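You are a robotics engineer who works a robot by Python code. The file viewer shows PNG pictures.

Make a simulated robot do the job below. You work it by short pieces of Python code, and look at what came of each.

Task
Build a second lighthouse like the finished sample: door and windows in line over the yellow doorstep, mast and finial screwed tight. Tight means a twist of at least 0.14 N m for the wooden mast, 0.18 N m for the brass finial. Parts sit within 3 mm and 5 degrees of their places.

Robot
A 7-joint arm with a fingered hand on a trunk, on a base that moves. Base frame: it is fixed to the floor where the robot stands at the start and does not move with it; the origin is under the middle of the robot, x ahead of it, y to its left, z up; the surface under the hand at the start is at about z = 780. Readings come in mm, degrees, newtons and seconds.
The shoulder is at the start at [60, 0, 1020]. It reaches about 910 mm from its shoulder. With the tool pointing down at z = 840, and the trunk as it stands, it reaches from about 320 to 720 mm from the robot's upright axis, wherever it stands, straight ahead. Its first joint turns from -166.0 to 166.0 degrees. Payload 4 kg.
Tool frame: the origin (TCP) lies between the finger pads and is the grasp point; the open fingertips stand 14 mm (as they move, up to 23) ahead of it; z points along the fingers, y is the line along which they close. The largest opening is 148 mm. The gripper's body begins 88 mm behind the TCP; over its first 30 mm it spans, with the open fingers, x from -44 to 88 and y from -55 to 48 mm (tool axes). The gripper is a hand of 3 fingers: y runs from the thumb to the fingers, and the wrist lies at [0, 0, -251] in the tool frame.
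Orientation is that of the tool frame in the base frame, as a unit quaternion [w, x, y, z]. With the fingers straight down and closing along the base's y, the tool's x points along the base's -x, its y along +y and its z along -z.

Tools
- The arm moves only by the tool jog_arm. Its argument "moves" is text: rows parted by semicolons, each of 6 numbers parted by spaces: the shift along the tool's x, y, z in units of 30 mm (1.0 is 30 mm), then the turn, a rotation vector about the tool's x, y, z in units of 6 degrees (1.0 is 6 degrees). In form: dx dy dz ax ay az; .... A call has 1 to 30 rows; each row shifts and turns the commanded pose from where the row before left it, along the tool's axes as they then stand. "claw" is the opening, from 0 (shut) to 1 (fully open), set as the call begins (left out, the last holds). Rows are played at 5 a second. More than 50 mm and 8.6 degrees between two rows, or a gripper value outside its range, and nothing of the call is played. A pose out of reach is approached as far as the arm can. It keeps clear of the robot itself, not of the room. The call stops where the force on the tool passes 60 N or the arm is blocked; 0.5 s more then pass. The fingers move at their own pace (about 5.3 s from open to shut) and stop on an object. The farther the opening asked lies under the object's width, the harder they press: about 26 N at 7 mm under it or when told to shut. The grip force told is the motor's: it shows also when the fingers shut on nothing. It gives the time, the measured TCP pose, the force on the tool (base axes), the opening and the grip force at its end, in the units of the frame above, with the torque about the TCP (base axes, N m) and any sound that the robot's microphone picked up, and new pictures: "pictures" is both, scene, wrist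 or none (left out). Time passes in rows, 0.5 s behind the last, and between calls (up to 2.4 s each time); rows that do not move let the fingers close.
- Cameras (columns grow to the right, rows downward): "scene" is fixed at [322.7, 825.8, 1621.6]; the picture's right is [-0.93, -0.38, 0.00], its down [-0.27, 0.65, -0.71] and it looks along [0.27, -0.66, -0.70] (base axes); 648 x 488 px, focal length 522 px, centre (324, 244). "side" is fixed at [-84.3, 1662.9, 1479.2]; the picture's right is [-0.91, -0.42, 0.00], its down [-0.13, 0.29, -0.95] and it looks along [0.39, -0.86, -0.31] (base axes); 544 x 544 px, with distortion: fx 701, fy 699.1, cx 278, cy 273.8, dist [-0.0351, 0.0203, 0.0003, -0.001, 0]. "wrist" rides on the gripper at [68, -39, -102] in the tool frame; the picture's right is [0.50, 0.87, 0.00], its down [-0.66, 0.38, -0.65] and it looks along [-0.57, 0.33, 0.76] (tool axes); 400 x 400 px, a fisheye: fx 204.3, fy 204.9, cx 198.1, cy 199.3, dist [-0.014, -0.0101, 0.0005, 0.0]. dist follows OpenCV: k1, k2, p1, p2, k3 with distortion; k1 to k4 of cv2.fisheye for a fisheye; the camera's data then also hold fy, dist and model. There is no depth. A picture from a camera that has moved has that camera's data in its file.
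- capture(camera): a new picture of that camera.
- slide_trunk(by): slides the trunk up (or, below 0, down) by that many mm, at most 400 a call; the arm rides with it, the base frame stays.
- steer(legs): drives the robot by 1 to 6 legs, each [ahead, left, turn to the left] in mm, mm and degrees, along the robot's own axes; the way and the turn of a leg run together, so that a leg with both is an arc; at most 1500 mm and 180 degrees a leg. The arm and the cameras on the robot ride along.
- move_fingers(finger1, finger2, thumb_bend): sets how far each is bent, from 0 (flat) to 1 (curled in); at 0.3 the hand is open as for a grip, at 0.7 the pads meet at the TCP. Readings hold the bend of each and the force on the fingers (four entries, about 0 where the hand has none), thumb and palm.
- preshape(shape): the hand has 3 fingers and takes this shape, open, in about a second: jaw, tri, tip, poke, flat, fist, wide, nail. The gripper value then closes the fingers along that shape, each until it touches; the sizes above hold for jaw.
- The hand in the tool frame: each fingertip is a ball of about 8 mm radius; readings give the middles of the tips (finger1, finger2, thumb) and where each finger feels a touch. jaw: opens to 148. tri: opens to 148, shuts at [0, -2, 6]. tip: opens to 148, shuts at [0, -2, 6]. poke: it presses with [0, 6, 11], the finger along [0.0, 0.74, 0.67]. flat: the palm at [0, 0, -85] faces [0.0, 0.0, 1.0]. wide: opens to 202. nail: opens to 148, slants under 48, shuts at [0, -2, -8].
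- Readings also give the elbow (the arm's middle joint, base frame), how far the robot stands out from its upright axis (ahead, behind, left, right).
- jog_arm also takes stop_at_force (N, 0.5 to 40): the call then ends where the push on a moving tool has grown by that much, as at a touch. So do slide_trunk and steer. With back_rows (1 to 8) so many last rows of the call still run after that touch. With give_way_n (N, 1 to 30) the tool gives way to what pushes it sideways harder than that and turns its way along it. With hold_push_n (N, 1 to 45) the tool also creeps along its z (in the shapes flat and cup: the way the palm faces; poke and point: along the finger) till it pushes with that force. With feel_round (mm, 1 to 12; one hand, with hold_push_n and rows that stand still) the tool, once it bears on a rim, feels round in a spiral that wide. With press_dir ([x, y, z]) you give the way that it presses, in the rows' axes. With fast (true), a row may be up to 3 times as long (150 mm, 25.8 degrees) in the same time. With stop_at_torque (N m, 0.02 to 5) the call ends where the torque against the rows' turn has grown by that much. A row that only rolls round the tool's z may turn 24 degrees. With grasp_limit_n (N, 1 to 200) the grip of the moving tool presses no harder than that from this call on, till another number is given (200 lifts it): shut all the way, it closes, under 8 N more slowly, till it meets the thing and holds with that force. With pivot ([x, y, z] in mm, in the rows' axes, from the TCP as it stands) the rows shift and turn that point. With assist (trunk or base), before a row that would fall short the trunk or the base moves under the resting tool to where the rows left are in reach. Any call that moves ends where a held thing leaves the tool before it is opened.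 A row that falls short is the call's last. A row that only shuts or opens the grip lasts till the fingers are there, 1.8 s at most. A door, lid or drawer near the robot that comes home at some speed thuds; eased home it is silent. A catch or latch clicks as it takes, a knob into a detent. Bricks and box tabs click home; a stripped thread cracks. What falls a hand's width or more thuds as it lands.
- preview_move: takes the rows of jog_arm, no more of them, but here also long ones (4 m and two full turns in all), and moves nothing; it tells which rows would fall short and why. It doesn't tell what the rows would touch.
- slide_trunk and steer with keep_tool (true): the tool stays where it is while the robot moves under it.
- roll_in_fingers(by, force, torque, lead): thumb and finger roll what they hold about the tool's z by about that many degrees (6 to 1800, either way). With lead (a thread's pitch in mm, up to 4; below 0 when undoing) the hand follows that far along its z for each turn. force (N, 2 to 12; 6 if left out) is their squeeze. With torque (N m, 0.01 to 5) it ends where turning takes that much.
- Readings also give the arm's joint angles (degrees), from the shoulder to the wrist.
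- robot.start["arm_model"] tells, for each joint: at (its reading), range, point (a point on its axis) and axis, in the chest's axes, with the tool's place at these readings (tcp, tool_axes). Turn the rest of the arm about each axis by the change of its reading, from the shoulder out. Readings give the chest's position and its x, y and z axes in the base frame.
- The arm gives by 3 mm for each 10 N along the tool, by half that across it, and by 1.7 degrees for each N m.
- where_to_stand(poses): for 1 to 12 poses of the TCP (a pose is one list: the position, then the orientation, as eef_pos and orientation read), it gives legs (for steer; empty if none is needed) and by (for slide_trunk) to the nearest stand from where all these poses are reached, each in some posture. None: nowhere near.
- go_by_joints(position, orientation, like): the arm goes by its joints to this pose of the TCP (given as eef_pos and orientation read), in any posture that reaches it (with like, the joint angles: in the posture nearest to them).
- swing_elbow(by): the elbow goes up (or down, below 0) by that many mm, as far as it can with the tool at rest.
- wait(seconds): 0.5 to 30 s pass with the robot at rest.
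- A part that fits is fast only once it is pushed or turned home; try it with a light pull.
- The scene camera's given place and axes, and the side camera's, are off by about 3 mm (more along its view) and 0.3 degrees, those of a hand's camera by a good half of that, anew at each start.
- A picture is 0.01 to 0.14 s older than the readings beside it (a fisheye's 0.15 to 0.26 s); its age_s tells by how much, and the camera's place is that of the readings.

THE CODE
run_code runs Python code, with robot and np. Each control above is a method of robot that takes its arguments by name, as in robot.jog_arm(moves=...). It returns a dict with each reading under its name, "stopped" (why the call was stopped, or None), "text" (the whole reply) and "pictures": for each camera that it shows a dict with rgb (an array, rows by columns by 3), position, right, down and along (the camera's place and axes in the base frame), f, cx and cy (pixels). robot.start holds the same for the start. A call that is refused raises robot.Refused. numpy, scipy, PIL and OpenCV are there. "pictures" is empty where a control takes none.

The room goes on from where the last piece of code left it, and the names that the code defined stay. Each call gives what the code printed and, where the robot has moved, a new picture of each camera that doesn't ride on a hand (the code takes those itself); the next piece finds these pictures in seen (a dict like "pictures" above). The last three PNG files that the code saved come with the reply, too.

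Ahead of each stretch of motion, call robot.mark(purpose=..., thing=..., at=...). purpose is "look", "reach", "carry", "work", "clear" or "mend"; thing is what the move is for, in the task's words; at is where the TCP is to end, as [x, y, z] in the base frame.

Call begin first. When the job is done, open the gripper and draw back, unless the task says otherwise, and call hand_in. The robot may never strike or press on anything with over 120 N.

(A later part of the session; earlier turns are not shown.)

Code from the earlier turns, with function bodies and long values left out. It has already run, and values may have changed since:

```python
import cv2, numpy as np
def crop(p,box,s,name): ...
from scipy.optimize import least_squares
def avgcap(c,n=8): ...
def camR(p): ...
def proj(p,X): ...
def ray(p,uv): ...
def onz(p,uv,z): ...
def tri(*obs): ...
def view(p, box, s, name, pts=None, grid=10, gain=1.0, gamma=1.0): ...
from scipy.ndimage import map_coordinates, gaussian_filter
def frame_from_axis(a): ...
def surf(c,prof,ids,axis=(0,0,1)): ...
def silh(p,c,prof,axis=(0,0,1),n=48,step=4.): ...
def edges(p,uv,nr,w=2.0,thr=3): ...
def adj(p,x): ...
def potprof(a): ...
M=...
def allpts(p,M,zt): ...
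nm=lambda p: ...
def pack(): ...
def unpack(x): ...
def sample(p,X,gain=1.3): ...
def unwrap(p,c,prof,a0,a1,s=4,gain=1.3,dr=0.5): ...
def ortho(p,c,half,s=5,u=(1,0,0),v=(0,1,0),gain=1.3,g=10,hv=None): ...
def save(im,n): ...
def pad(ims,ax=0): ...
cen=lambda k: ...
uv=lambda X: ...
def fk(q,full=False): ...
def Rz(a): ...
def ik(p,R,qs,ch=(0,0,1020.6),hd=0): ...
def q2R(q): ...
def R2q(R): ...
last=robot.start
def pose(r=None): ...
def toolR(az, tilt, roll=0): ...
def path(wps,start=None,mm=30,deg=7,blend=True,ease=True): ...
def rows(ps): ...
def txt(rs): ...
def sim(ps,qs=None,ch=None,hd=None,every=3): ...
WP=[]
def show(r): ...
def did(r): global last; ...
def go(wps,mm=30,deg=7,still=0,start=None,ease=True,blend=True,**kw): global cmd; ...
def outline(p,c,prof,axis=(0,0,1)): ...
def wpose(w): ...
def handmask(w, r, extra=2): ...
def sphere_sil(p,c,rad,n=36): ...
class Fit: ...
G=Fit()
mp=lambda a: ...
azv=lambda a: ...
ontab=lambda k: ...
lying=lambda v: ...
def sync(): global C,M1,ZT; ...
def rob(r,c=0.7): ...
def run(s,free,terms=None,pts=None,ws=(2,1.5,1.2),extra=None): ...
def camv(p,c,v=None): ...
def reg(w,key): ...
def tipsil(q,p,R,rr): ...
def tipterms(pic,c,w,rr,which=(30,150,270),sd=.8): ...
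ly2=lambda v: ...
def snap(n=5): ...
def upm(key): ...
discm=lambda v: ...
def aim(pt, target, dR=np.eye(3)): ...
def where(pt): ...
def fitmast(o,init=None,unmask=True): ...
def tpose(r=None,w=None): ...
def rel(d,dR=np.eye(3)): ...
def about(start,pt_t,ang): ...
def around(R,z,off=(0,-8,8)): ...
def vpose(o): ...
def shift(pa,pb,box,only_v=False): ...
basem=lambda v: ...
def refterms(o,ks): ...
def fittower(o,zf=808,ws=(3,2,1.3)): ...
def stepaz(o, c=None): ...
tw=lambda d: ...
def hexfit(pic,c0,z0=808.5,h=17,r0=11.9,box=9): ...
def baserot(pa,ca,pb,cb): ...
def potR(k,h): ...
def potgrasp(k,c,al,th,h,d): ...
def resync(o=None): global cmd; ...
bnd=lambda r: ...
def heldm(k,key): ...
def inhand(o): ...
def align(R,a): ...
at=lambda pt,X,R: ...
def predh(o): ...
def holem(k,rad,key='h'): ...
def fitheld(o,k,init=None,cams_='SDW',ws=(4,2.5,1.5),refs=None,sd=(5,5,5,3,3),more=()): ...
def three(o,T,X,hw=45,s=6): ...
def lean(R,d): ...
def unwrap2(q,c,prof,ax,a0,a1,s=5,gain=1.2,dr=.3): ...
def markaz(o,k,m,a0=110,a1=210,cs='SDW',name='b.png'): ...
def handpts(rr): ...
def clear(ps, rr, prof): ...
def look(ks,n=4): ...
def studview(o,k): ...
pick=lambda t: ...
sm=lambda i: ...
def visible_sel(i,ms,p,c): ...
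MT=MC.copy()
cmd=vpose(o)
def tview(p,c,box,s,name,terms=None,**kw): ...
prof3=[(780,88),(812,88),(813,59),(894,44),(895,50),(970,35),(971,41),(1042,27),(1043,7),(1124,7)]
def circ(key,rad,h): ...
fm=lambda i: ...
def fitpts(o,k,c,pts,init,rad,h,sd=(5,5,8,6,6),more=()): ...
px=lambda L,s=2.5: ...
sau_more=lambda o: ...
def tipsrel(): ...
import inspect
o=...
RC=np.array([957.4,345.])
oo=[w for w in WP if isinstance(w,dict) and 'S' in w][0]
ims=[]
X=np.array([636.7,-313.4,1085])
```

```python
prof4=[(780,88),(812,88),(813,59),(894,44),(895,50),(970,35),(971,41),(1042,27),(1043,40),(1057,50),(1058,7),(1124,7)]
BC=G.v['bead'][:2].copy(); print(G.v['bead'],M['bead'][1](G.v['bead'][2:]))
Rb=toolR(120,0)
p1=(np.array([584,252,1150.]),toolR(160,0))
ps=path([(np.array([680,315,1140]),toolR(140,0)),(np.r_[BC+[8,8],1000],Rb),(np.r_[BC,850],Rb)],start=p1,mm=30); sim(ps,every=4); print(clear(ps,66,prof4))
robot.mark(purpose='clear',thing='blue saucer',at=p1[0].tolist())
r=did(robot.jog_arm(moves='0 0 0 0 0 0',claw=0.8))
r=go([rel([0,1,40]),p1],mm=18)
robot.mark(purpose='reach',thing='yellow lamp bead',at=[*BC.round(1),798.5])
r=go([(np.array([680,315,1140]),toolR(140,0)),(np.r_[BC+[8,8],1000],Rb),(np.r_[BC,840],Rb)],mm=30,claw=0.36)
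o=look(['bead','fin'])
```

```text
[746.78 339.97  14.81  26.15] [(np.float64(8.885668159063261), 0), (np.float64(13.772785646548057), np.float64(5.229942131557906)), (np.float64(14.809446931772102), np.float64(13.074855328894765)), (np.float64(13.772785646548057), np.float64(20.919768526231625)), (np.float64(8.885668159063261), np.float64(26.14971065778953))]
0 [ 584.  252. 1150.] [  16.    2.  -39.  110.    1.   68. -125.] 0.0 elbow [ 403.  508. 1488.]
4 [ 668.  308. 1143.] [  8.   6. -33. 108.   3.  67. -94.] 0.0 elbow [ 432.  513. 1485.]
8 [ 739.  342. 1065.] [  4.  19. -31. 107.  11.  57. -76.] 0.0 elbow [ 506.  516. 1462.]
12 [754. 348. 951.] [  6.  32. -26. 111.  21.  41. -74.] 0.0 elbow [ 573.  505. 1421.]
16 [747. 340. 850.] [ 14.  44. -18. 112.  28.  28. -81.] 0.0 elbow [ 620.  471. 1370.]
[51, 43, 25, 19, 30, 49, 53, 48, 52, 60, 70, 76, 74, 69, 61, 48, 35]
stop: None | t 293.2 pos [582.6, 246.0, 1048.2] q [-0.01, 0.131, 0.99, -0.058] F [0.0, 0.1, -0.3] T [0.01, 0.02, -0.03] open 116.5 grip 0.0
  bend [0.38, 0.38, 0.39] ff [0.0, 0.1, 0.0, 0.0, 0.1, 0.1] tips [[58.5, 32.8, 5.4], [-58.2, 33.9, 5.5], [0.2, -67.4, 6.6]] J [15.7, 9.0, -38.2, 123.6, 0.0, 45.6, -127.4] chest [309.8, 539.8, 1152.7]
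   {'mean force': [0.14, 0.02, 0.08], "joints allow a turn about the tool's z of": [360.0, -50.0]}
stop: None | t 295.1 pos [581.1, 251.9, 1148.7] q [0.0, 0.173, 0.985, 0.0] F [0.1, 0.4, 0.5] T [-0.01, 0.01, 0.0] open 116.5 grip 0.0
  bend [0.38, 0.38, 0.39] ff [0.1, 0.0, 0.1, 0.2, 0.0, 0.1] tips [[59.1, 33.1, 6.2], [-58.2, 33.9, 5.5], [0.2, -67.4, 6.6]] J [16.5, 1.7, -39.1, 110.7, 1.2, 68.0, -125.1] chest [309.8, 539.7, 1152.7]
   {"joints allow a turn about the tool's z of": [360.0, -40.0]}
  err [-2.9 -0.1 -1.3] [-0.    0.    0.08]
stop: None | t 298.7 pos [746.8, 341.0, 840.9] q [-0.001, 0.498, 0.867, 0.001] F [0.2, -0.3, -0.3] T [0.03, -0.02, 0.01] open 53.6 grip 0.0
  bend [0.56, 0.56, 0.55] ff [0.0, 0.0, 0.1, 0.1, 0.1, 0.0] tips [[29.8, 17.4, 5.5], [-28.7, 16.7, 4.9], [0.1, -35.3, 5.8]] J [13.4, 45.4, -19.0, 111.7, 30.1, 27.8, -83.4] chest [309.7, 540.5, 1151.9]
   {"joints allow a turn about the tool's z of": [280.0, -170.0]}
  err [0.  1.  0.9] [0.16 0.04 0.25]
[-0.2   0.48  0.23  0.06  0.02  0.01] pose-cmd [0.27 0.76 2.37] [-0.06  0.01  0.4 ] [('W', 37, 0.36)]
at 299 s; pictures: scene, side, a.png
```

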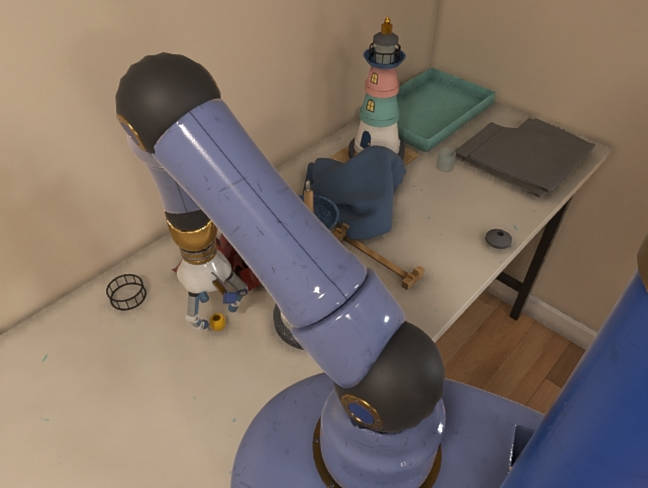

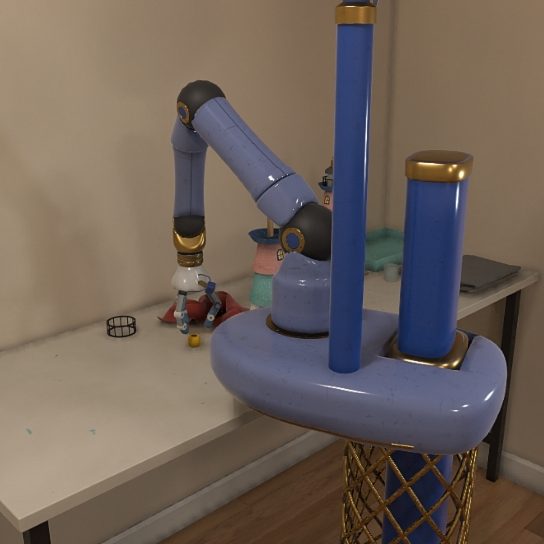

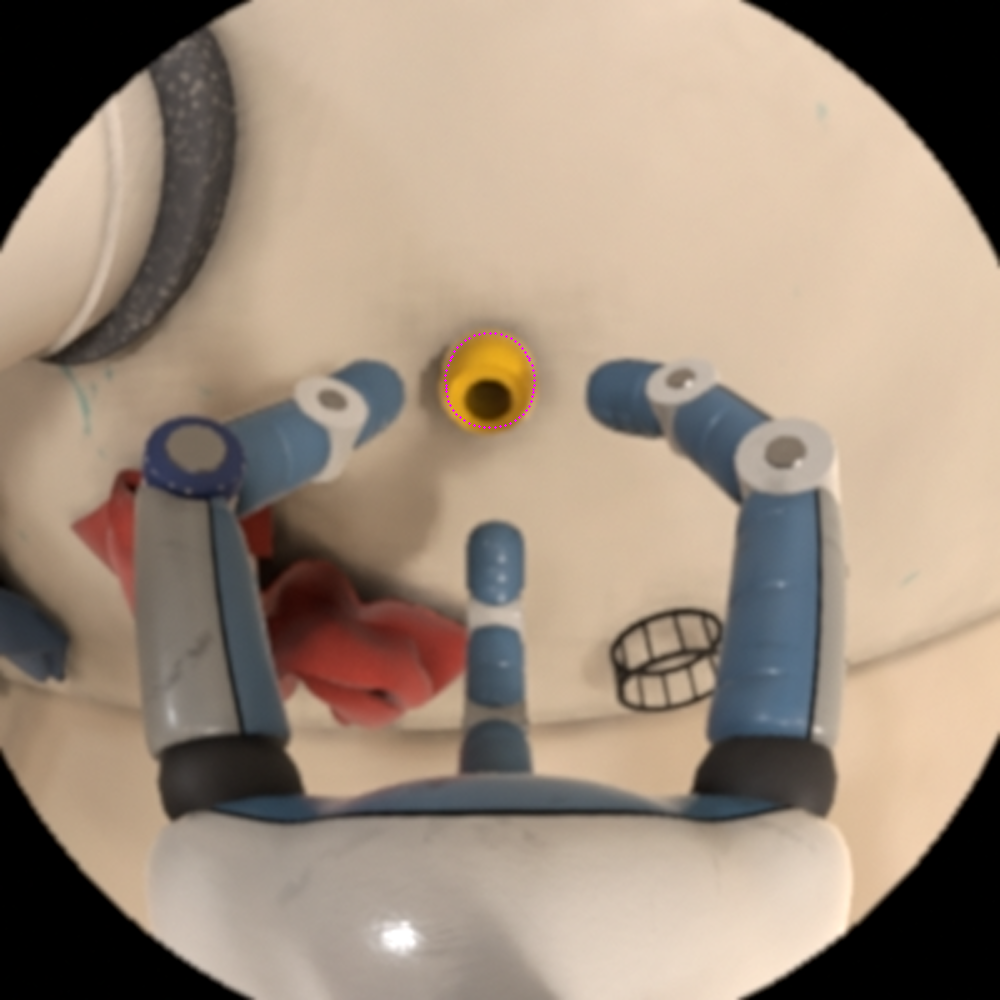

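```python
q=camv(o['W'],'W'); u=proj(q,[*BC,793])[0].round().astype(int)
a=view(q,(u[0]-30,u[1]-30,u[0]+30,u[1]+30),9,None,None,grid=0,gain=1.1)
b=view(q,(u[0]-30,u[1]-30,u[0]+30,u[1]+30),9,None,[outline(q,*ontab('bead')(G.v)),outline(q,[*BC,806.2],[(7.6,0),(7.6,.01)])],grid=0,gain=1.1)
ims=[]
for c in 'SD':
    u=proj(oo[c],[*BC,793])[0].round().astype(int); hw=12
    st=np.array([np.asarray(w[c]['rgb'],float)[u[1]-hw:u[1]+hw,u[0]-hw:u[0]+hw] for w in WP if c in w]); ims.append(cv2.resize(np.clip(np.median(st,0)*1.3,0,255).astype(np.uint8),(540,540),interpolation=cv2.INTER_CUBIC))
save(pad([pad([a,b],1),pad(ims,1)],0),'a.png')
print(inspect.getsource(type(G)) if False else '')
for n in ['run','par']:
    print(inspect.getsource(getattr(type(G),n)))
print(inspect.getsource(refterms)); print(M['bead'])
```

```text
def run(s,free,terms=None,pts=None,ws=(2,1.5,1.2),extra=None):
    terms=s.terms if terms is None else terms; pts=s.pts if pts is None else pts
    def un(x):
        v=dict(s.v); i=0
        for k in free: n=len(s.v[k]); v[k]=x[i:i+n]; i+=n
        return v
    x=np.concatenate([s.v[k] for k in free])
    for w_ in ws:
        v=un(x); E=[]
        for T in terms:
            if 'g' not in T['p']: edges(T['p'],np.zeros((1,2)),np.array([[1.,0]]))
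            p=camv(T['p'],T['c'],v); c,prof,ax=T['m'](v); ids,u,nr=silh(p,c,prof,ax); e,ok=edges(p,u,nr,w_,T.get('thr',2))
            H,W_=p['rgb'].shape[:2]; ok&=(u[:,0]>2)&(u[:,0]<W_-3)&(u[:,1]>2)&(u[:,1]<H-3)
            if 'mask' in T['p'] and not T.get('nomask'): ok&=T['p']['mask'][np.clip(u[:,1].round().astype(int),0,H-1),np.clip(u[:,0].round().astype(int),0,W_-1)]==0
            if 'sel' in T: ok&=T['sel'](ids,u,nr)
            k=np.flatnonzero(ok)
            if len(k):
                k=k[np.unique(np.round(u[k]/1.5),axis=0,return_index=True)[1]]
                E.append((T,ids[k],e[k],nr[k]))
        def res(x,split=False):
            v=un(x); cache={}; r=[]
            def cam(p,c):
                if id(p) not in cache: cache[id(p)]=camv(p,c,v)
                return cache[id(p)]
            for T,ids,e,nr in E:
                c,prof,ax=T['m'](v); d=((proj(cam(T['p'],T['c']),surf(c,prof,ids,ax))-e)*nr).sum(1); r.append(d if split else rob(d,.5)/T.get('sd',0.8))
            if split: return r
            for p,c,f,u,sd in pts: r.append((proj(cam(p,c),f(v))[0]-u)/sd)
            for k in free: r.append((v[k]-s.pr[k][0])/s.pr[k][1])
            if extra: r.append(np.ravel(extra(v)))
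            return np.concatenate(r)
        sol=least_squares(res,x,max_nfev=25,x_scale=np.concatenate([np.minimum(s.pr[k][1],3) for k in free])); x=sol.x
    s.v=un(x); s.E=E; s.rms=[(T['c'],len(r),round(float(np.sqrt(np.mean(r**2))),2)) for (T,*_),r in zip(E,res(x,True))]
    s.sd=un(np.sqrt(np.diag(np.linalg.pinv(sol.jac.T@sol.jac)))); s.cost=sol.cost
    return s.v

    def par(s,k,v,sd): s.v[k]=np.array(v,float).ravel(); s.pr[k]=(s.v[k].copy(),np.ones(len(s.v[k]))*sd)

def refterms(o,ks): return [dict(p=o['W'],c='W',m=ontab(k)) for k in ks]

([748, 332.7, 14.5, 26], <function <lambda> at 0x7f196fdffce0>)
at 299 s; pictures: a.png
```

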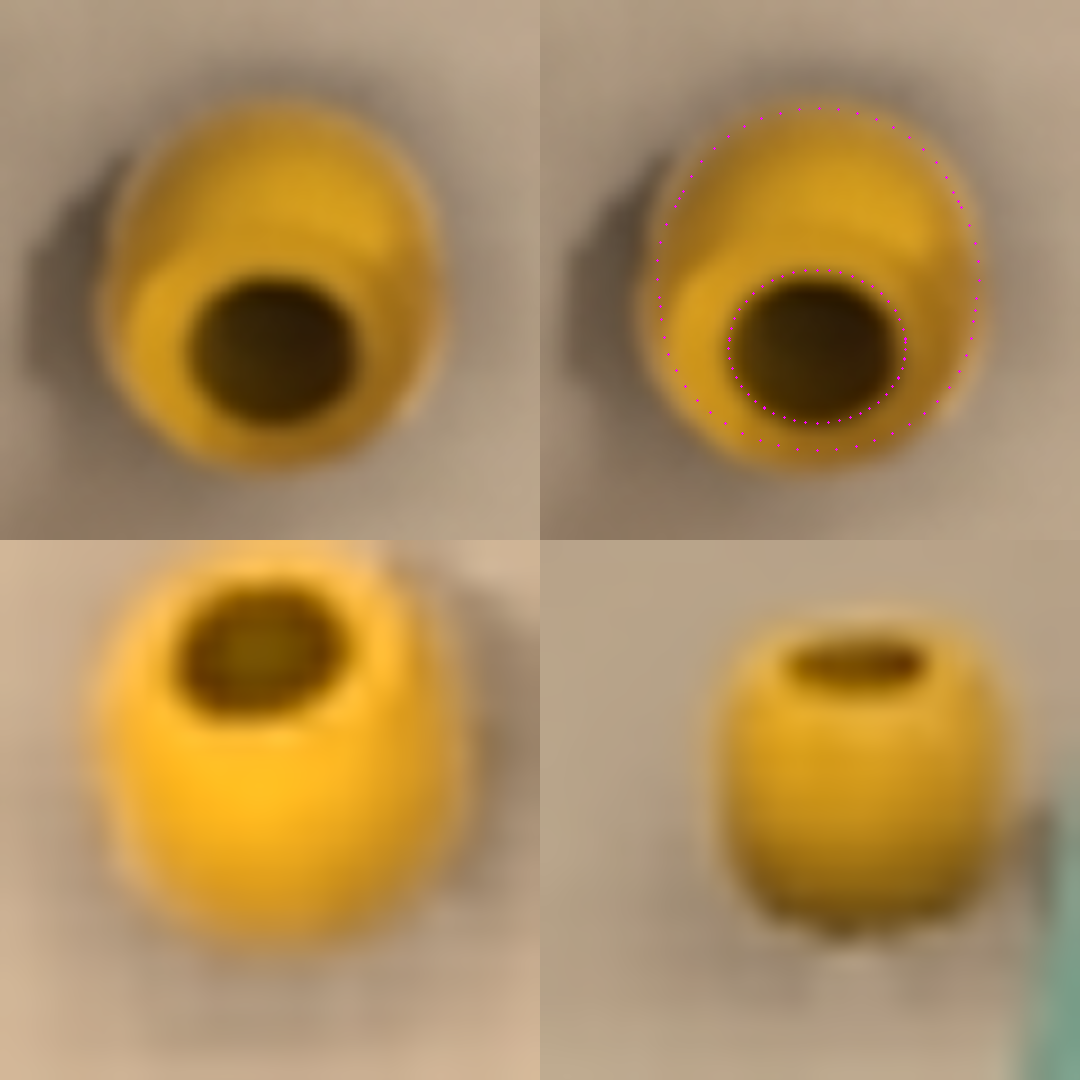

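```python
r=go([rel([-0.2,-0.8,-42])],mm=14)
r=did(robot.jog_arm(moves='0 0 0 0 0 0;0 0 0 0 0 0',claw=0,grasp_limit_n=10))
o=snap(3); T=fitheld(o,'bead',init=np.r_[BC,780.1,0,0],refs=[],more=[dict(p=o['W'],c='W',m=holem('bead',7.4),nomask=1),dict(p=o['W'],c='W',m=heldm('bead','h'),nomask=1)],cams_='SD'); hb,ha=inhand(o); tipsrel()
three(o,T,[*BC,800],30,9)
```

```text
stop: None | t 299.9 pos [746.7, 340.4, 798.5] q [0.0, 0.498, 0.867, 0.001] F [-0.5, -0.9, 0.0] T [0.0, 0.0, -0.02] open 53.6 grip 0.0
  bend [0.56, 0.56, 0.55] ff [0.1, 0.0, 0.0, 0.0, 0.1, 0.1] tips [[29.8, 17.4, 5.5], [-28.7, 16.7, 4.9], [0.1, -35.3, 5.8]] J [15.7, 51.5, -16.2, 109.8, 33.7, 23.4, -86.7] chest [309.8, 540.4, 1152.0]
   {"joints allow a turn about the tool's z of": [290.0, -170.0]}
  err [0.1 1.2 0.5] [ 0.1  -0.06  0.25]
stop: None | t 301.7 pos [746.5, 340.4, 798.7] q [0.0, 0.498, 0.867, 0.001] F [0.0, 0.1, 0.6] T [0.03, 0.0, 0.02] open 26.8 grip 9.8
  bend [0.64, 0.62, 0.63] ff [8.3, 7.6, 0.0, 0.0, 7.9, 0.0] tips [[16.9, 9.8, 5.7], [-20.0, 12.2, 5.7], [-0.7, -19.0, 4.2]] J [15.7, 51.4, -16.2, 109.9, 33.7, 23.3, -86.7] chest [309.6, 540.4, 1152.0]
   {'mean force': [-0.01, 0.24, 0.09], 'touch': [[12.1, 7.1, 6.5], [-14.4, 9.4, 4.5], [0.8, -13.1, 5.2]], "joints allow a turn about the tool's z of": [290.0, -170.0]}
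bead [748.1  342.4  780.74   3.73  -3.48] top [749.79 340.82 806.78] cam [ 0.24 -0.1   0.1  -0.   -0.02 -0.  ] [('S', 31, 0.63), ('D', 28, 0.67), ('W', 47, 0.54), ('W', 37, 0.71)]
in hand: base [ 0.97  1.57 18.15] axis [-0.09  0.03 -1.  ] axis at palm [ -7.88   4.21 -85.  ]
tip radial, height 18.7 11.2
tip radial, height 22.3 14.5
tip radial, height 20.9 13.5
at 302 s; pictures: scene, side, a.png, b.png
```

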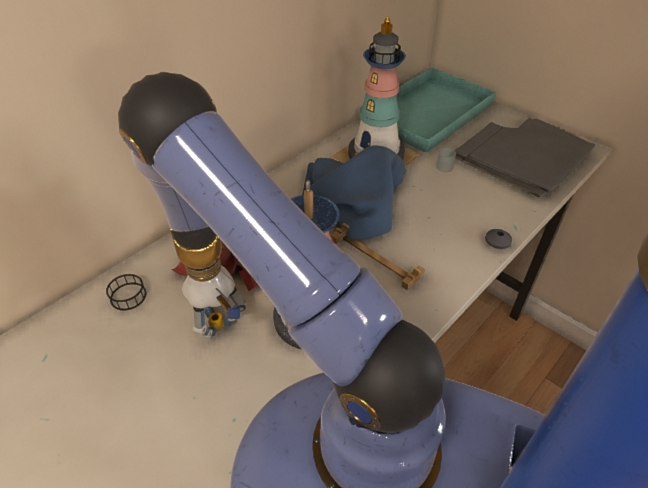

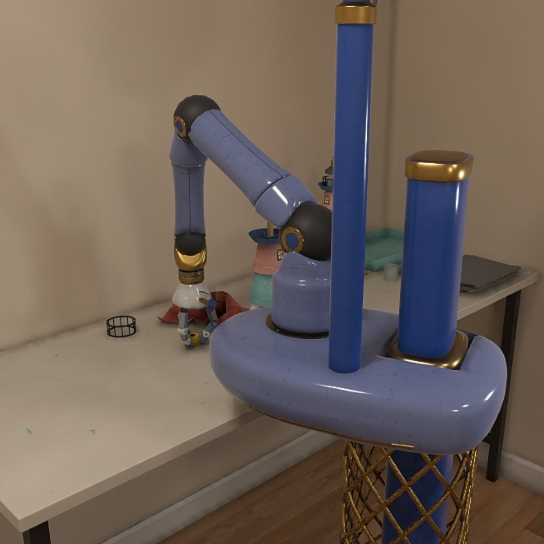

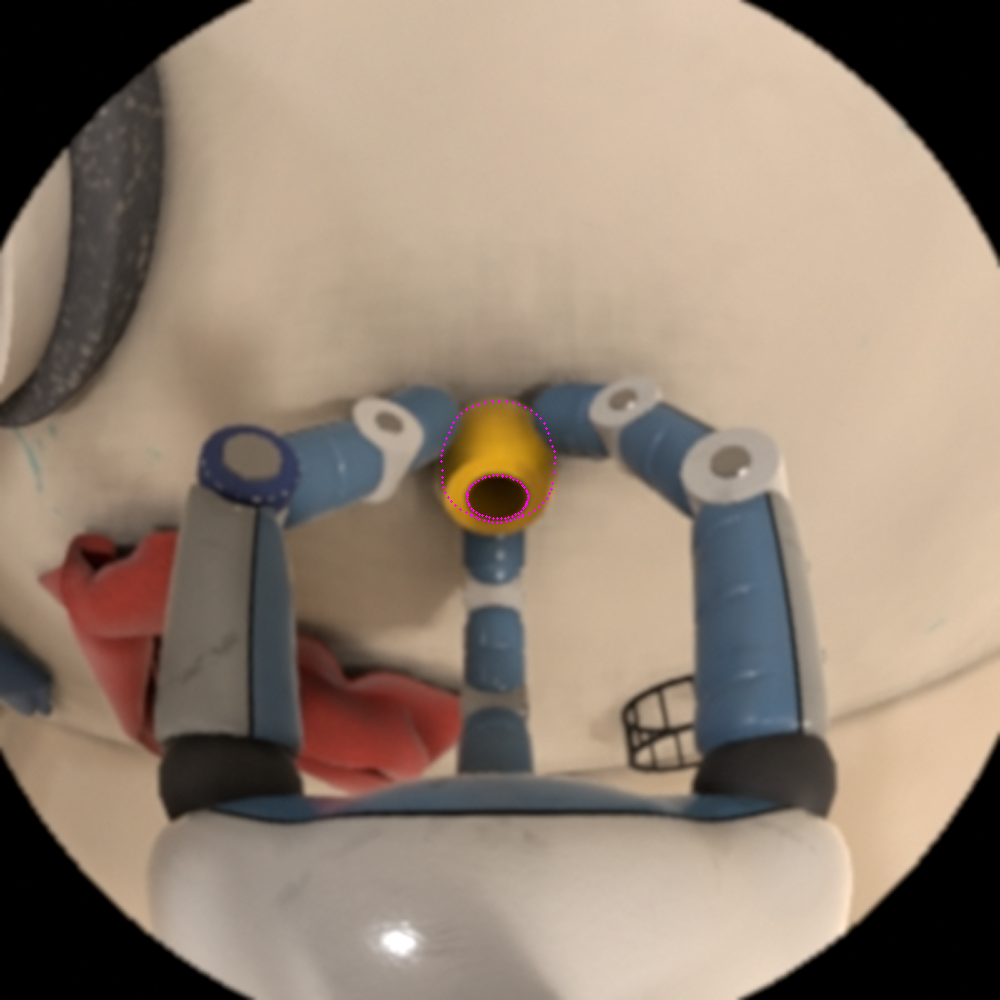

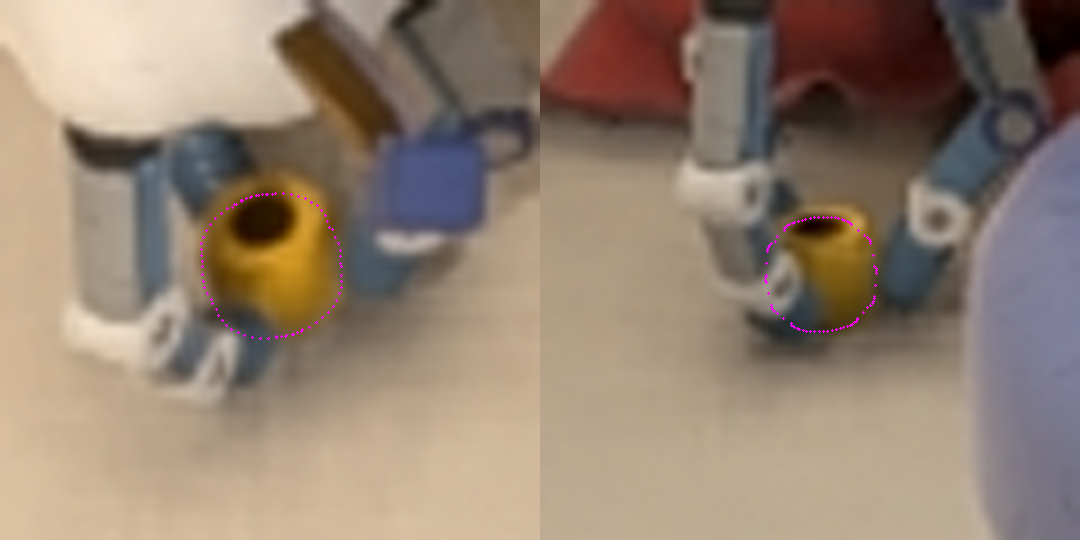

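```python
def yel(p):
    a=np.asarray(p['rgb'],float); y=np.clip((a[...,0]-a[...,2])/(a[...,0]+8),0.22,0.75); q={k:v for k,v in p.items() if k!='g'}; q['rgb']=np.repeat((y*255)[...,None],3,-1); return q
op=WP[-2]
M['bead']=([748,332.7,14.5,10,5,26],lambda v:[(v[1],0),(v[0],v[2]),(v[0],v[3]-v[2]),(v[1],v[3])])
G.par('bead',[*BC,15,11,5,27],[3,3,2,2,2,3])
T=[dict(p=yel(op[c]),c=c,m=ontab('bead'),nomask=1) for c in 'SDW']+[dict(p=op[c],c=c,m=lambda v:([*v['bead'][:2],780.1+v['bead'][-1]],[(v['bh'][0],0),(v['bh'][0],.01)],(0,0,1)),nomask=1) for c in 'SW']
G.par('bh',[7.4],1)
G.run(['bead','bh',op['W']['key']],T,[],ws=(3,2,1.5)); print(G.v['bead'],G.v['bh'],G.rms)
def crops(T,X,hw=(14,14,36),name=None,n=3):
    ims=[]
    for c,h_ in zip('SDW',hw):
        ts=[t for t in T if t['c']==c]
        if not ts: continue
        src=[w for w in WP if c in w and w[c]['position'] is ts[0]['p']['position']][-1][c]
        q=camv(src,c); u=proj(q,X)[0].round().astype(int); ims.append(view(q,(u[0]-h_,u[1]-h_,u[0]+h_,u[1]+h_),200/h_,None,[outline(q,*t['m'](G.v)) for t in ts],grid=0,gain=1.25))
    return pad(ims,1)
a=crops(T,[*BC,794])
def beadfit(o,init,sd=(5,5,5,10,10)):
    G.par('h',init,list(sd))
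    T=[dict(p=yel(o[c]),c=c,m=heldm('bead','h'),nomask=1,sd=.8 if c=='W' else 2) for c in 'SDW']+[dict(p=o[c],c=c,m=holem('bead',G.v['bh'][0]),nomask=1) for c in 'SW']
    G.run(['h',o['W']['key']],T,[],ws=(4,3,2,1.5)); print(G.v['h'],G.v[o['W']['key']],G.rms); return T
T=beadfit(o,np.r_[BC,782,6,-3]); hb,ha=inhand(o); tipsrel()
save(pad([a,crops(T,[*BC,796])],0),'a.png')
```

```text
[747.12 339.29  14.5   12.08   4.15  25.38] [7.29] [('S', 41, 0.23), ('D', 30, 0.29), ('W', 59, 0.49), ('S', 16, 0.28), ('W', 42, 0.09)]
[747.99 340.06 783.06   2.06   1.76] [-0.02  0.05  0.04  0.    0.   -0.  ] [('S', 36, 0.65), ('D', 25, 0.82), ('W', 48, 0.68), ('S', 16, 0.35), ('W', 45, 0.13)]
in hand: base [-0.78  0.52 15.99] axis [ 0.01  0.05 -1.  ] axis at palm [  0.01   5.22 -85.  ]
tip radial, height 19.7 10.8
tip radial, height 22.3 10.7
tip radial, height 20.0 10.9
at 302 s; pictures: a.png
```

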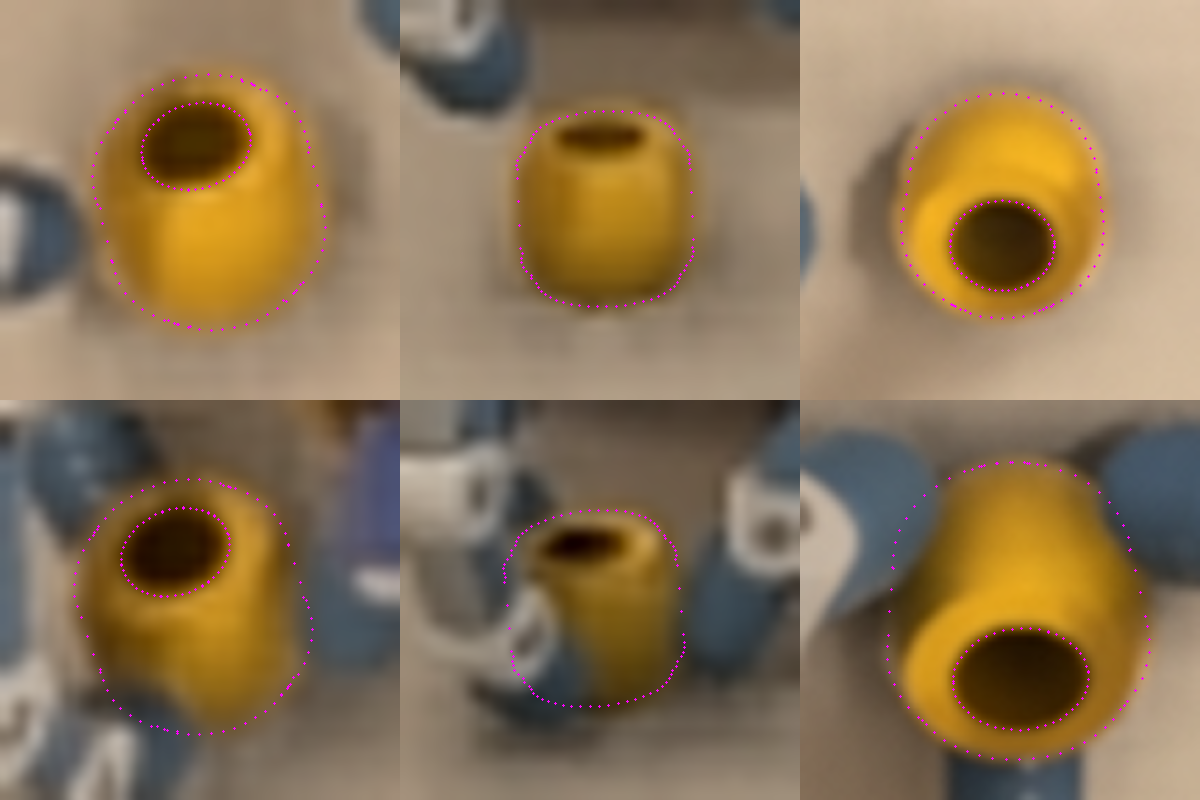

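```python
Rb2=align(toolR(90,0),ha)
tgt=at(hb,[*MT,1134],Rb2)
robot.mark(purpose='carry',thing='yellow lamp bead onto the mast',at=at(hb,[*MT,1051],Rb2)[0].round(1).tolist())
wps=[rel([4,4,80]),(np.r_[BC+[0,0],1050],toolR(108,0)),(np.array([660,295,1165]),Rb2),(tgt[0]+[8,4,14],Rb2),tgt]
ps=path(wps,start=cmd,mm=28); sim(ps,every=5); print(clear(ps,22,prof4))
r=go(wps,mm=28)
o=snap(4); p,R=tpose(); a=R@ha
T=beadfit(o,np.r_[p+R@hb,np.degrees(a[:2])],sd=(4,4,4,6,6)); hb,ha=inhand(o); tipsrel()
save(crops(T,[*MT,1140],hw=(20,20,40)),'b.png'); tview(o['W'],'W',(0,0,400,400),2.5,'a.png',T);
```

```text
0 [747. 339. 798.] [ 16.  52. -16. 110.  34.  23. -86.] 0.0 elbow [ 643.  458. 1333.]
5 [750. 343. 918.] [  6.  36. -27. 112.  26.  38. -77.] 0.0 elbow [ 592.  502. 1404.]
10 [ 747.  340. 1052.] [ -2.  22. -37. 107.  16.  56. -60.] 0.0 elbow [ 525.  525. 1452.]
15 [ 681.  306. 1158.] [ -2.   7. -45. 105.   7.  69. -47.] 0.0 elbow [ 439.  519. 1483.]
20 [ 583.  254. 1150.] [  4.   1. -52. 112.   3.  67. -57.] 0.0 elbow [ 394.  511. 1488.]
[40, 48, 62, 77, 82, 87, 86, 86, 78, 74, 79, 85, 86, 89, 83, 72, 57, 37, 25, 23, 15]
stop: None | t 306.1 pos [582.0, 252.5, 1148.4] q [0.015, 0.704, 0.71, 0.022] F [-0.3, 0.1, 0.3] T [-0.02, 0.02, 0.0] open 26.4 grip 7.3
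  bend [0.64, 0.62, 0.63] ff [6.1, 5.7, 0.0, 0.0, 5.9, 0.1] tips [[16.9, 9.8, 5.7], [-20.3, 11.4, 5.0], [-0.7, -19.0, 4.2]] J [5.7, 0.4, -51.1, 112.1, 3.4, 66.4, -57.5] chest [309.6, 540.4, 1151.7]
   {'touch': [[11.9, 7.1, 5.6], [-15.9, 9.0, 5.2], [0.5, -13.1, 4.9]], "joints allow a turn about the tool's z of": [230.0, -110.0]}
  err [-0.8 -1.7 -1.6] [ 0.11 -0.33  0.49]
[ 582.68  253.39 1133.11   -2.77    0.29] [-0.19 -0.48  0.12 -0.04  0.02  0.  ] [('S', 36, 0.52), ('D', 25, 1.0), ('W', 50, 0.58), ('S', 16, 0.16), ('W', 46, 0.11)]
in hand: base [-1.02  1.45 15.87] axis [ 0.01  0.   -1.  ] axis at palm [  0.29   1.56 -85.  ]
tip radial, height 19.6 10.4
tip radial, height 21.8 10.6
tip radial, height 20.5 11.6
at 306 s; pictures: scene, side, b.png, a.png
```

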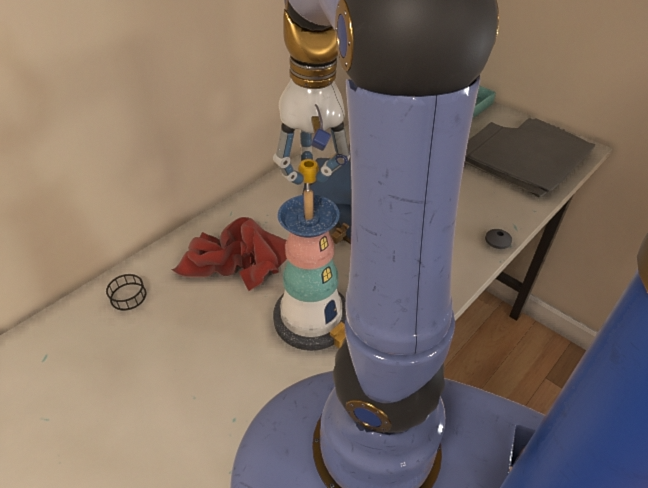

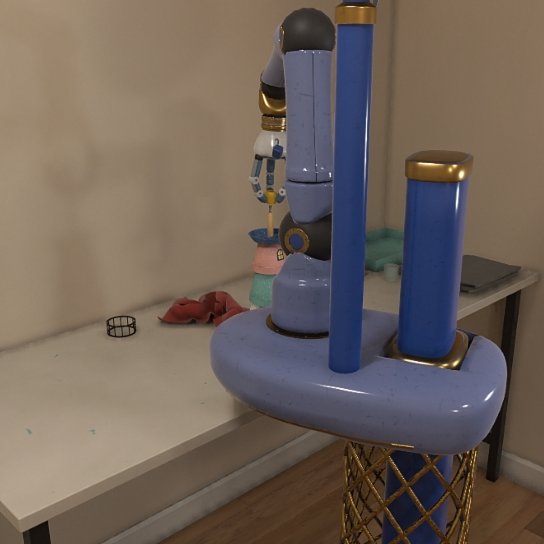

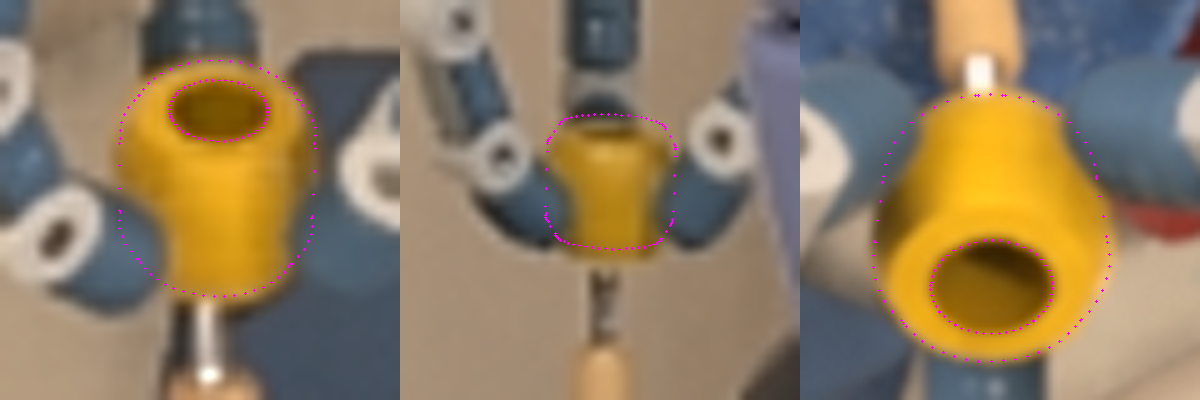

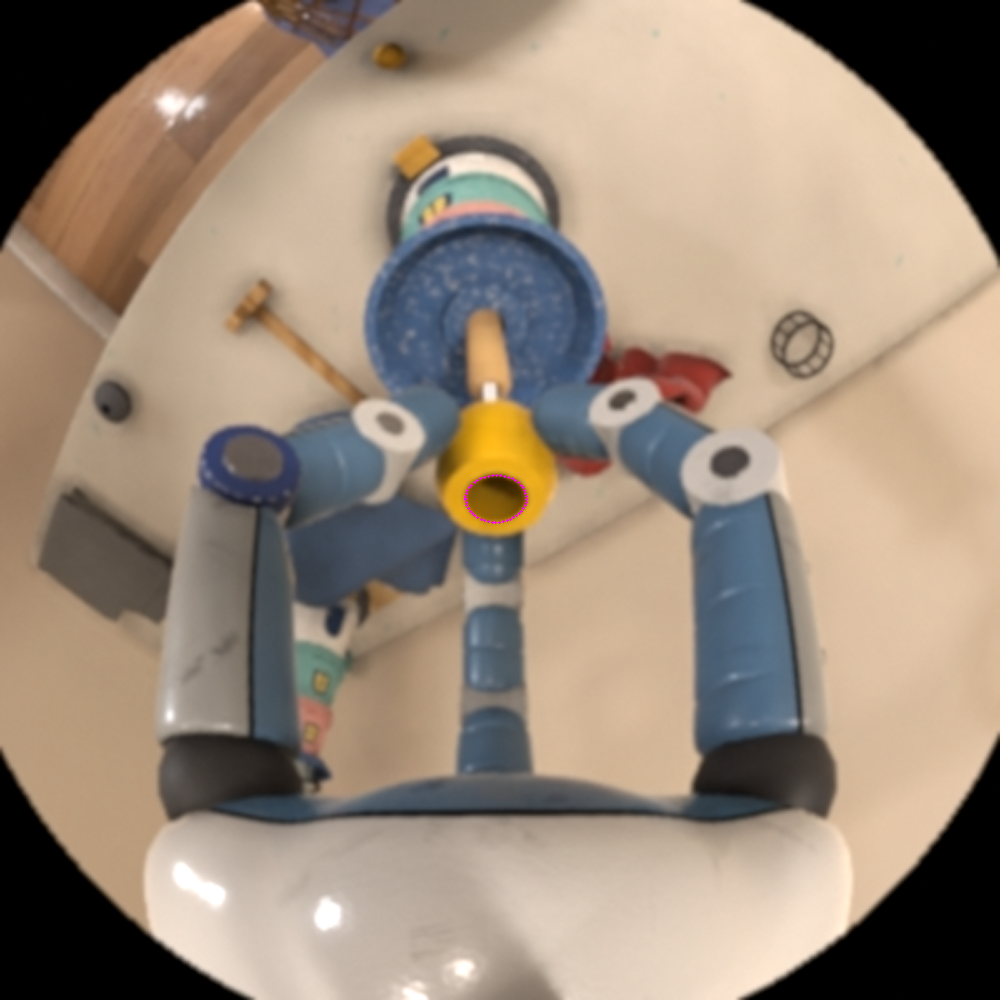

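```python
G.par('sau',[*MT,1042.6,0,0],[.6,.6,.6,.3,.3])
mastm=lambda v:([*MT,1052],[(6.65,0),(6.65,46)],(0,0,1))
def tipc(r=None):
    P=np.array((r or last)['fingertips']); A=2*(P[1:,:2]-P[0,:2]); b=(P[1:,:2]**2).sum(1)-(P[0,:2]**2).sum(); c=np.linalg.solve(A,b); return np.r_[c,P[:,2].mean()],np.linalg.norm(P[0,:2]-c)
def tipcon(o,sd=.7):
    tc=tipc(o['r'])[0]
    def f(v):
        p,R=wpose(adj(o['W'],v[o['W']['key']])); a=np.r_[np.radians(v['h'][3:5]),1]; a/=np.linalg.norm(a); d=p+R@tc-v['h'][:3]; return (d-a*(d@a))[:2]/sd
    return f
def towerrefs(o,ks=('fin','roof')):
    side=lambda ids,u,nr:(ids[:,0]%1>0)
    return [dict(p=o[c],c=c,m=heldm('saucer','sau')) for c in 'SW']+[dict(p=o['W'],c='W',m=mastm,sel=side,nomask=1)]+refterms(o,list(ks))
def beadfit2(o,init,sd=(4,4,4,5,5)):
    G.par('h',init,list(sd))
    T=[dict(p=yel(o[c]),c=c,m=heldm('bead','h'),nomask=1,sd=.8 if c=='W' else 1.2) for c in 'SDW']+[dict(p=o[c],c=c,m=holem('bead',G.v['bh'][0]),nomask=1) for c in 'SW']+towerrefs(o)
    G.run(['h','sau',o['W']['key']],T,[],ws=(3,2,1.5),extra=tipcon(o)); print(G.v['h'],G.v['sau'],G.v[o['W']['key']],G.rms); return T
print(tipc())
T=beadfit2(o,G.v['h']+[0,-1,-1,0,0]); hb,ha=inhand(o)
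stud=[dict(p=o[c],c=c,m=lambda v:([*MT,1104.5],[(3,0),(3,19.2)],(0,0,1))) for c in 'SDW']
save(crops(T+stud,[*MT,1128],hw=(24,24,50)),'b.png')
```

```text
(array([-2.09,  1.62,  4.97]), np.float64(20.671315905804768))
[ 583.61  252.85 1132.72   -2.49    0.71] [ 584.25  253.56 1043.18   -0.09    0.12] [ 0.39 -0.27  0.2   0.02 -0.06 -0.03] [('S', 37, 0.59), ('D', 27, 0.97), ('W', 52, 0.61), ('S', 13, 0.5), ('W', 44, 0.13), ('S', 53, 0.25), ('W', 30, 0.2), ('W', 22, 0.67), ('W', 26, 0.65), ('W', 36, 0.2)]
in hand: base [-1.67  1.51 16.47] axis [ 0.02  0.01 -1.  ] axis at palm [  0.38   2.29 -85.  ]
at 306 s; pictures: b.png
```

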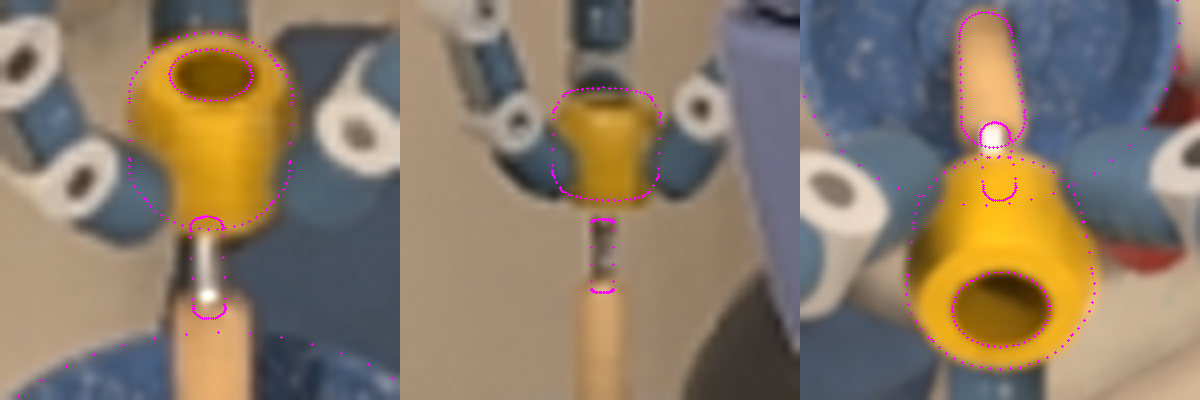

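```python
def corr(z,xy=None,h=None):
    # commanded pose that brings the fitted held part upright with its bottom centre at xy,z
    h=G.v['h'] if h is None else h; xy=MT if xy is None else xy
    a=np.r_[np.radians(h[3:5]),1]; a/=np.linalg.norm(a); dR=align(np.eye(3),a)
    return (np.r_[xy,z]+dR@(cmd[0]-h[:3]),dR@cmd[1])
w1,w2=corr(1114),corr(1051.3)
r=go([w1,w2],mm=5,deg=1,ease=False,blend=False,stop_at_force=4)
o=snap(4); p,R=tpose(); a=R@ha
T=beadfit2(o,np.r_[p+R@hb,np.degrees(a[:2])]); hb,ha=inhand(o); tipsrel()
three(o,T,[*MT,1075],40,6)
```

```text
stop: stopped in row 17: the force on the tool changed by as much as was asked; the commanded pose now lies on the row's line, as far along as the tool got | t 310.3 pos [583.0, 253.4, 1069.0] q [-0.004, 0.705, 0.709, 0.011] F [0.0, 1.3, 2.0] T [0.01, 0.0, -0.01] open 26.6 grip 8.6
  bend [0.64, 0.62, 0.63] ff [6.9, 7.1, 0.0, 0.0, 8.1, 0.0] tips [[17.2, 9.4, 5.3], [-20.3, 10.9, 5.3], [-0.7, -19.0, 4.2]] J [6.9, 10.9, -52.7, 119.1, 11.8, 55.6, -65.3] chest [309.4, 540.5, 1152.3]
   {'touch': [[12.9, 6.1, 6.1], [-14.7, 9.3, 5.0], [-0.4, -13.8, 5.9]], "joints allow a turn about the tool's z of": [290.0, -110.0], 'stopped in row 17': "the force on the tool changed by as much as was asked; the commanded pose now lies on the row's line, as far along as the tool got"}
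[ 585.65  253.39 1055.33   -3.34    3.15] [ 584.71  253.39 1043.07   -0.02    0.02] [ 0.08 -0.23  0.21  0.06  0.02  0.03] [('S', 19, 0.47), ('D', 22, 0.54), ('W', 34, 0.66), ('S', 7, 0.89), ('W', 31, 0.55), ('S', 30, 0.38), ('W', 29, 0.29), ('W', 15, 0.78), ('W', 33, 0.63), ('W', 39, 0.35)]
in hand: base [-0.91  2.39 14.74] axis [ 0.07 -0.05 -1.  ] axis at palm [  6.43  -2.67 -85.  ]
tip radial, height 18.9 10.4
tip radial, height 21.9 7.6
tip radial, height 20.8 11.6
at 310 s; pictures: scene, side, a.png, b.png
```

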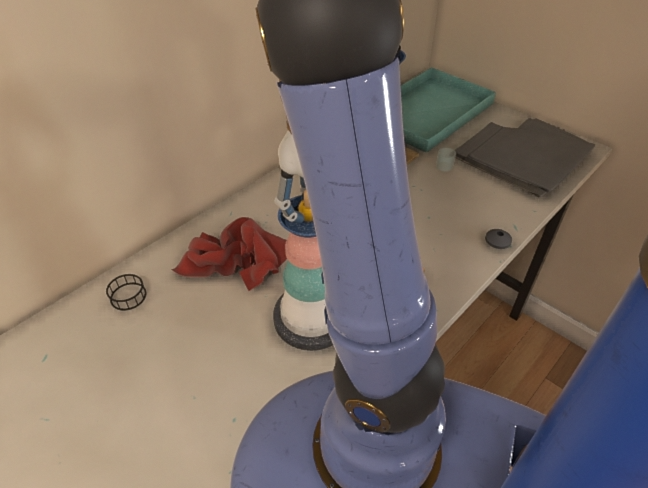

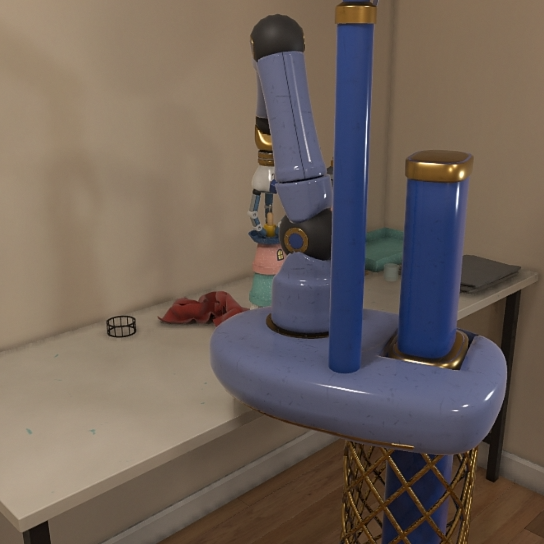

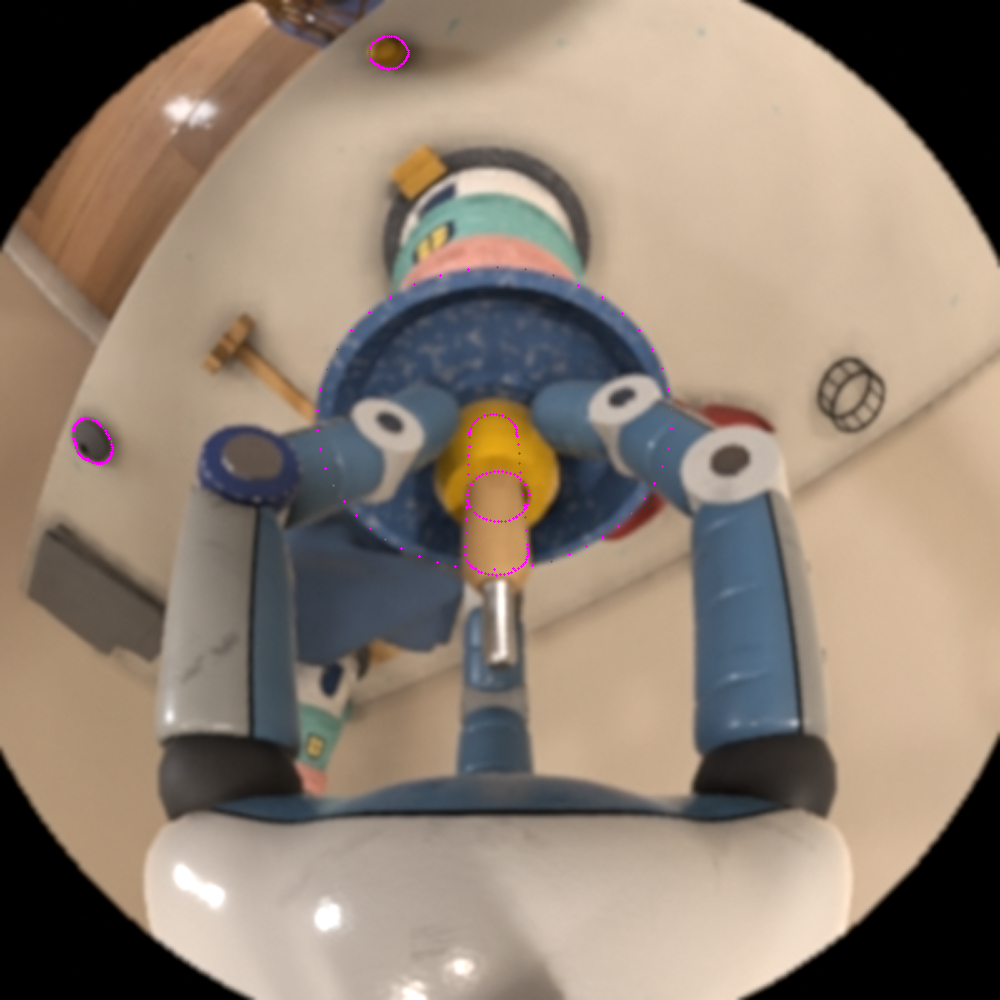

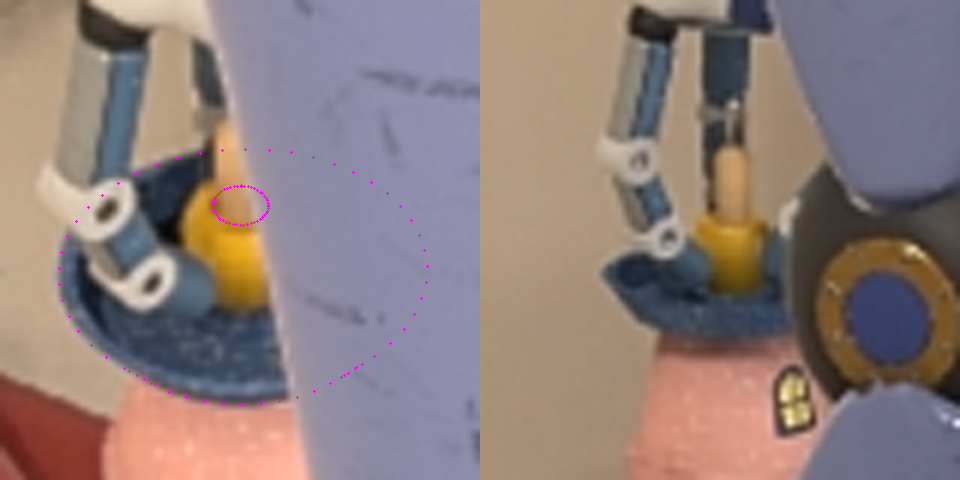

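```python
def railpts(x,d,n=12):
    # x: bottom centre, tilt, post azimuth; d: radius, low ring height, top ring height
    a=np.r_[np.radians(x[3:5]),1]; a/=np.linalg.norm(a); e1=np.cross([0,1,0],a); e1/=np.linalg.norm(e1); F=np.stack([e1,np.cross(a,e1),a],1)
    ph=np.radians(np.arange(0,360,5.)); P=[];Tg=[]
    for h in d[1:3]: P.append(np.stack([d[0]*np.cos(ph),d[0]*np.sin(ph),h+0*ph],1)); Tg.append(np.stack([-np.sin(ph),np.cos(ph),0*ph],1))
    pp=np.radians(x[5]+np.arange(n)*360/n)
    for t in (.3,.5,.7): P.append(np.stack([d[0]*np.cos(pp),d[0]*np.sin(pp),d[1]+t*(d[2]-d[1])+0*pp],1)); Tg.append(np.tile([0,0,1.],(n,1)))
    return x[:3]+np.vstack(P)@F.T,np.vstack(Tg)@F.T
def railfit(qs,x0,d0,sdx,sdd,ws=(3,2,1.2),thr=6,extra=None):
    z0=np.r_[x0,d0].astype(float); z=z0.copy(); sd=np.r_[sdx,sdd]
    for w in ws:
        E=[]
        for q in qs:
            P,Tg=railpts(z[:6],z[6:]); u=proj(q,P); t=proj(q,P+.1*Tg)-u; nr=np.stack([t[:,1],-t[:,0]],1); nr/=np.linalg.norm(nr,axis=1)[:,None]
            sc=q['f']/np.linalg.norm(q['position']-z[:3]); g=gaussian_filter(np.asarray(q['rgb'],float).max(-1),max(.4,sc*.7))
            k_=max(1,sc); s=np.arange(-w,w+.01,.1)*k_; Q=u[:,None]+s[None,:,None]*nr[:,None]; sm=lambda Q:map_coordinates(g,[Q[...,1],Q[...,0]],order=3,mode='nearest')
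            dd=max(1.4,sc*2.6)*nr[:,None]; c0,a1,a2=sm(Q),sm(Q+dd),sm(Q-dd); k=c0.argmin(1); i=np.arange(len(k)); ok=(k>0)&(k<len(s)-1)&((np.minimum(a1,a2)-c0)[i,k]>thr)
            E.append((q,ok,(u+s[k][:,None]*nr)[ok],nr[ok]))
        def f(z,sp=False):
            P=railpts(z[:6],z[6:])[0]; r=[((proj(q,P[ok])-e)*nr).sum(1) for q,ok,e,nr in E]
            return r if sp else np.concatenate([rob(a,.4)/.8 for a in r]+[(z-z0)/sd]+([extra(z)] if extra else []))
        z=least_squares(f,z).x
    print(z,[(len(a),round(float(np.median(np.abs(a))),2)) for a in f(z,True)]); return z
def railview(qs,z,name='a.png'):
    ims=[]
    for q in qs:
        h_=int(q['f']/np.linalg.norm(q['position']-z[:3])*58); u=proj(q,z[:3]+[0,0,14])[0].round().astype(int); ims.append(view(q,(u[0]-h_,u[1]-h_,u[0]+h_,u[1]+h_),200/h_,None,[railpts(z[:6],z[6:])[0]],grid=0,gain=1.25))
    save(pad(ims,1),name)
qs=[camv(op[c],c) for c in 'SDW']+[camv(o['W'],'W')]
q=qs[0]; az=np.arange(0,360,1.); X=np.stack([RC[0]+34*np.cos(np.radians(az)),RC[1]+34*np.sin(np.radians(az)),795+0*az],1)
y=sample(q,X[None],1).astype(float).mean(-1)[0]; Fq=np.fft.rfft(-y); print(np.abs(Fq[8:17]).round()); ph0=-np.degrees(np.angle(Fq[12]))/12; print(ph0)
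rz=railfit(qs,[*RC,780.1,0,0,ph0],[34,1.4,28],[4,4,.05,.05,.05,5],[2,.5,2]); railview(qs[:3],rz)
```

```text
[1840.  523. 1163.  875. 2894.  183.  812.  450.  428.]
9.919505115857866
[957.29 344.77 780.1   -0.     0.     9.88  34.49   1.66  28.28] [(178, 0.1), (163, 0.11), (139, 0.19), (161, 0.4)]
at 310 s; pictures: a.png
```

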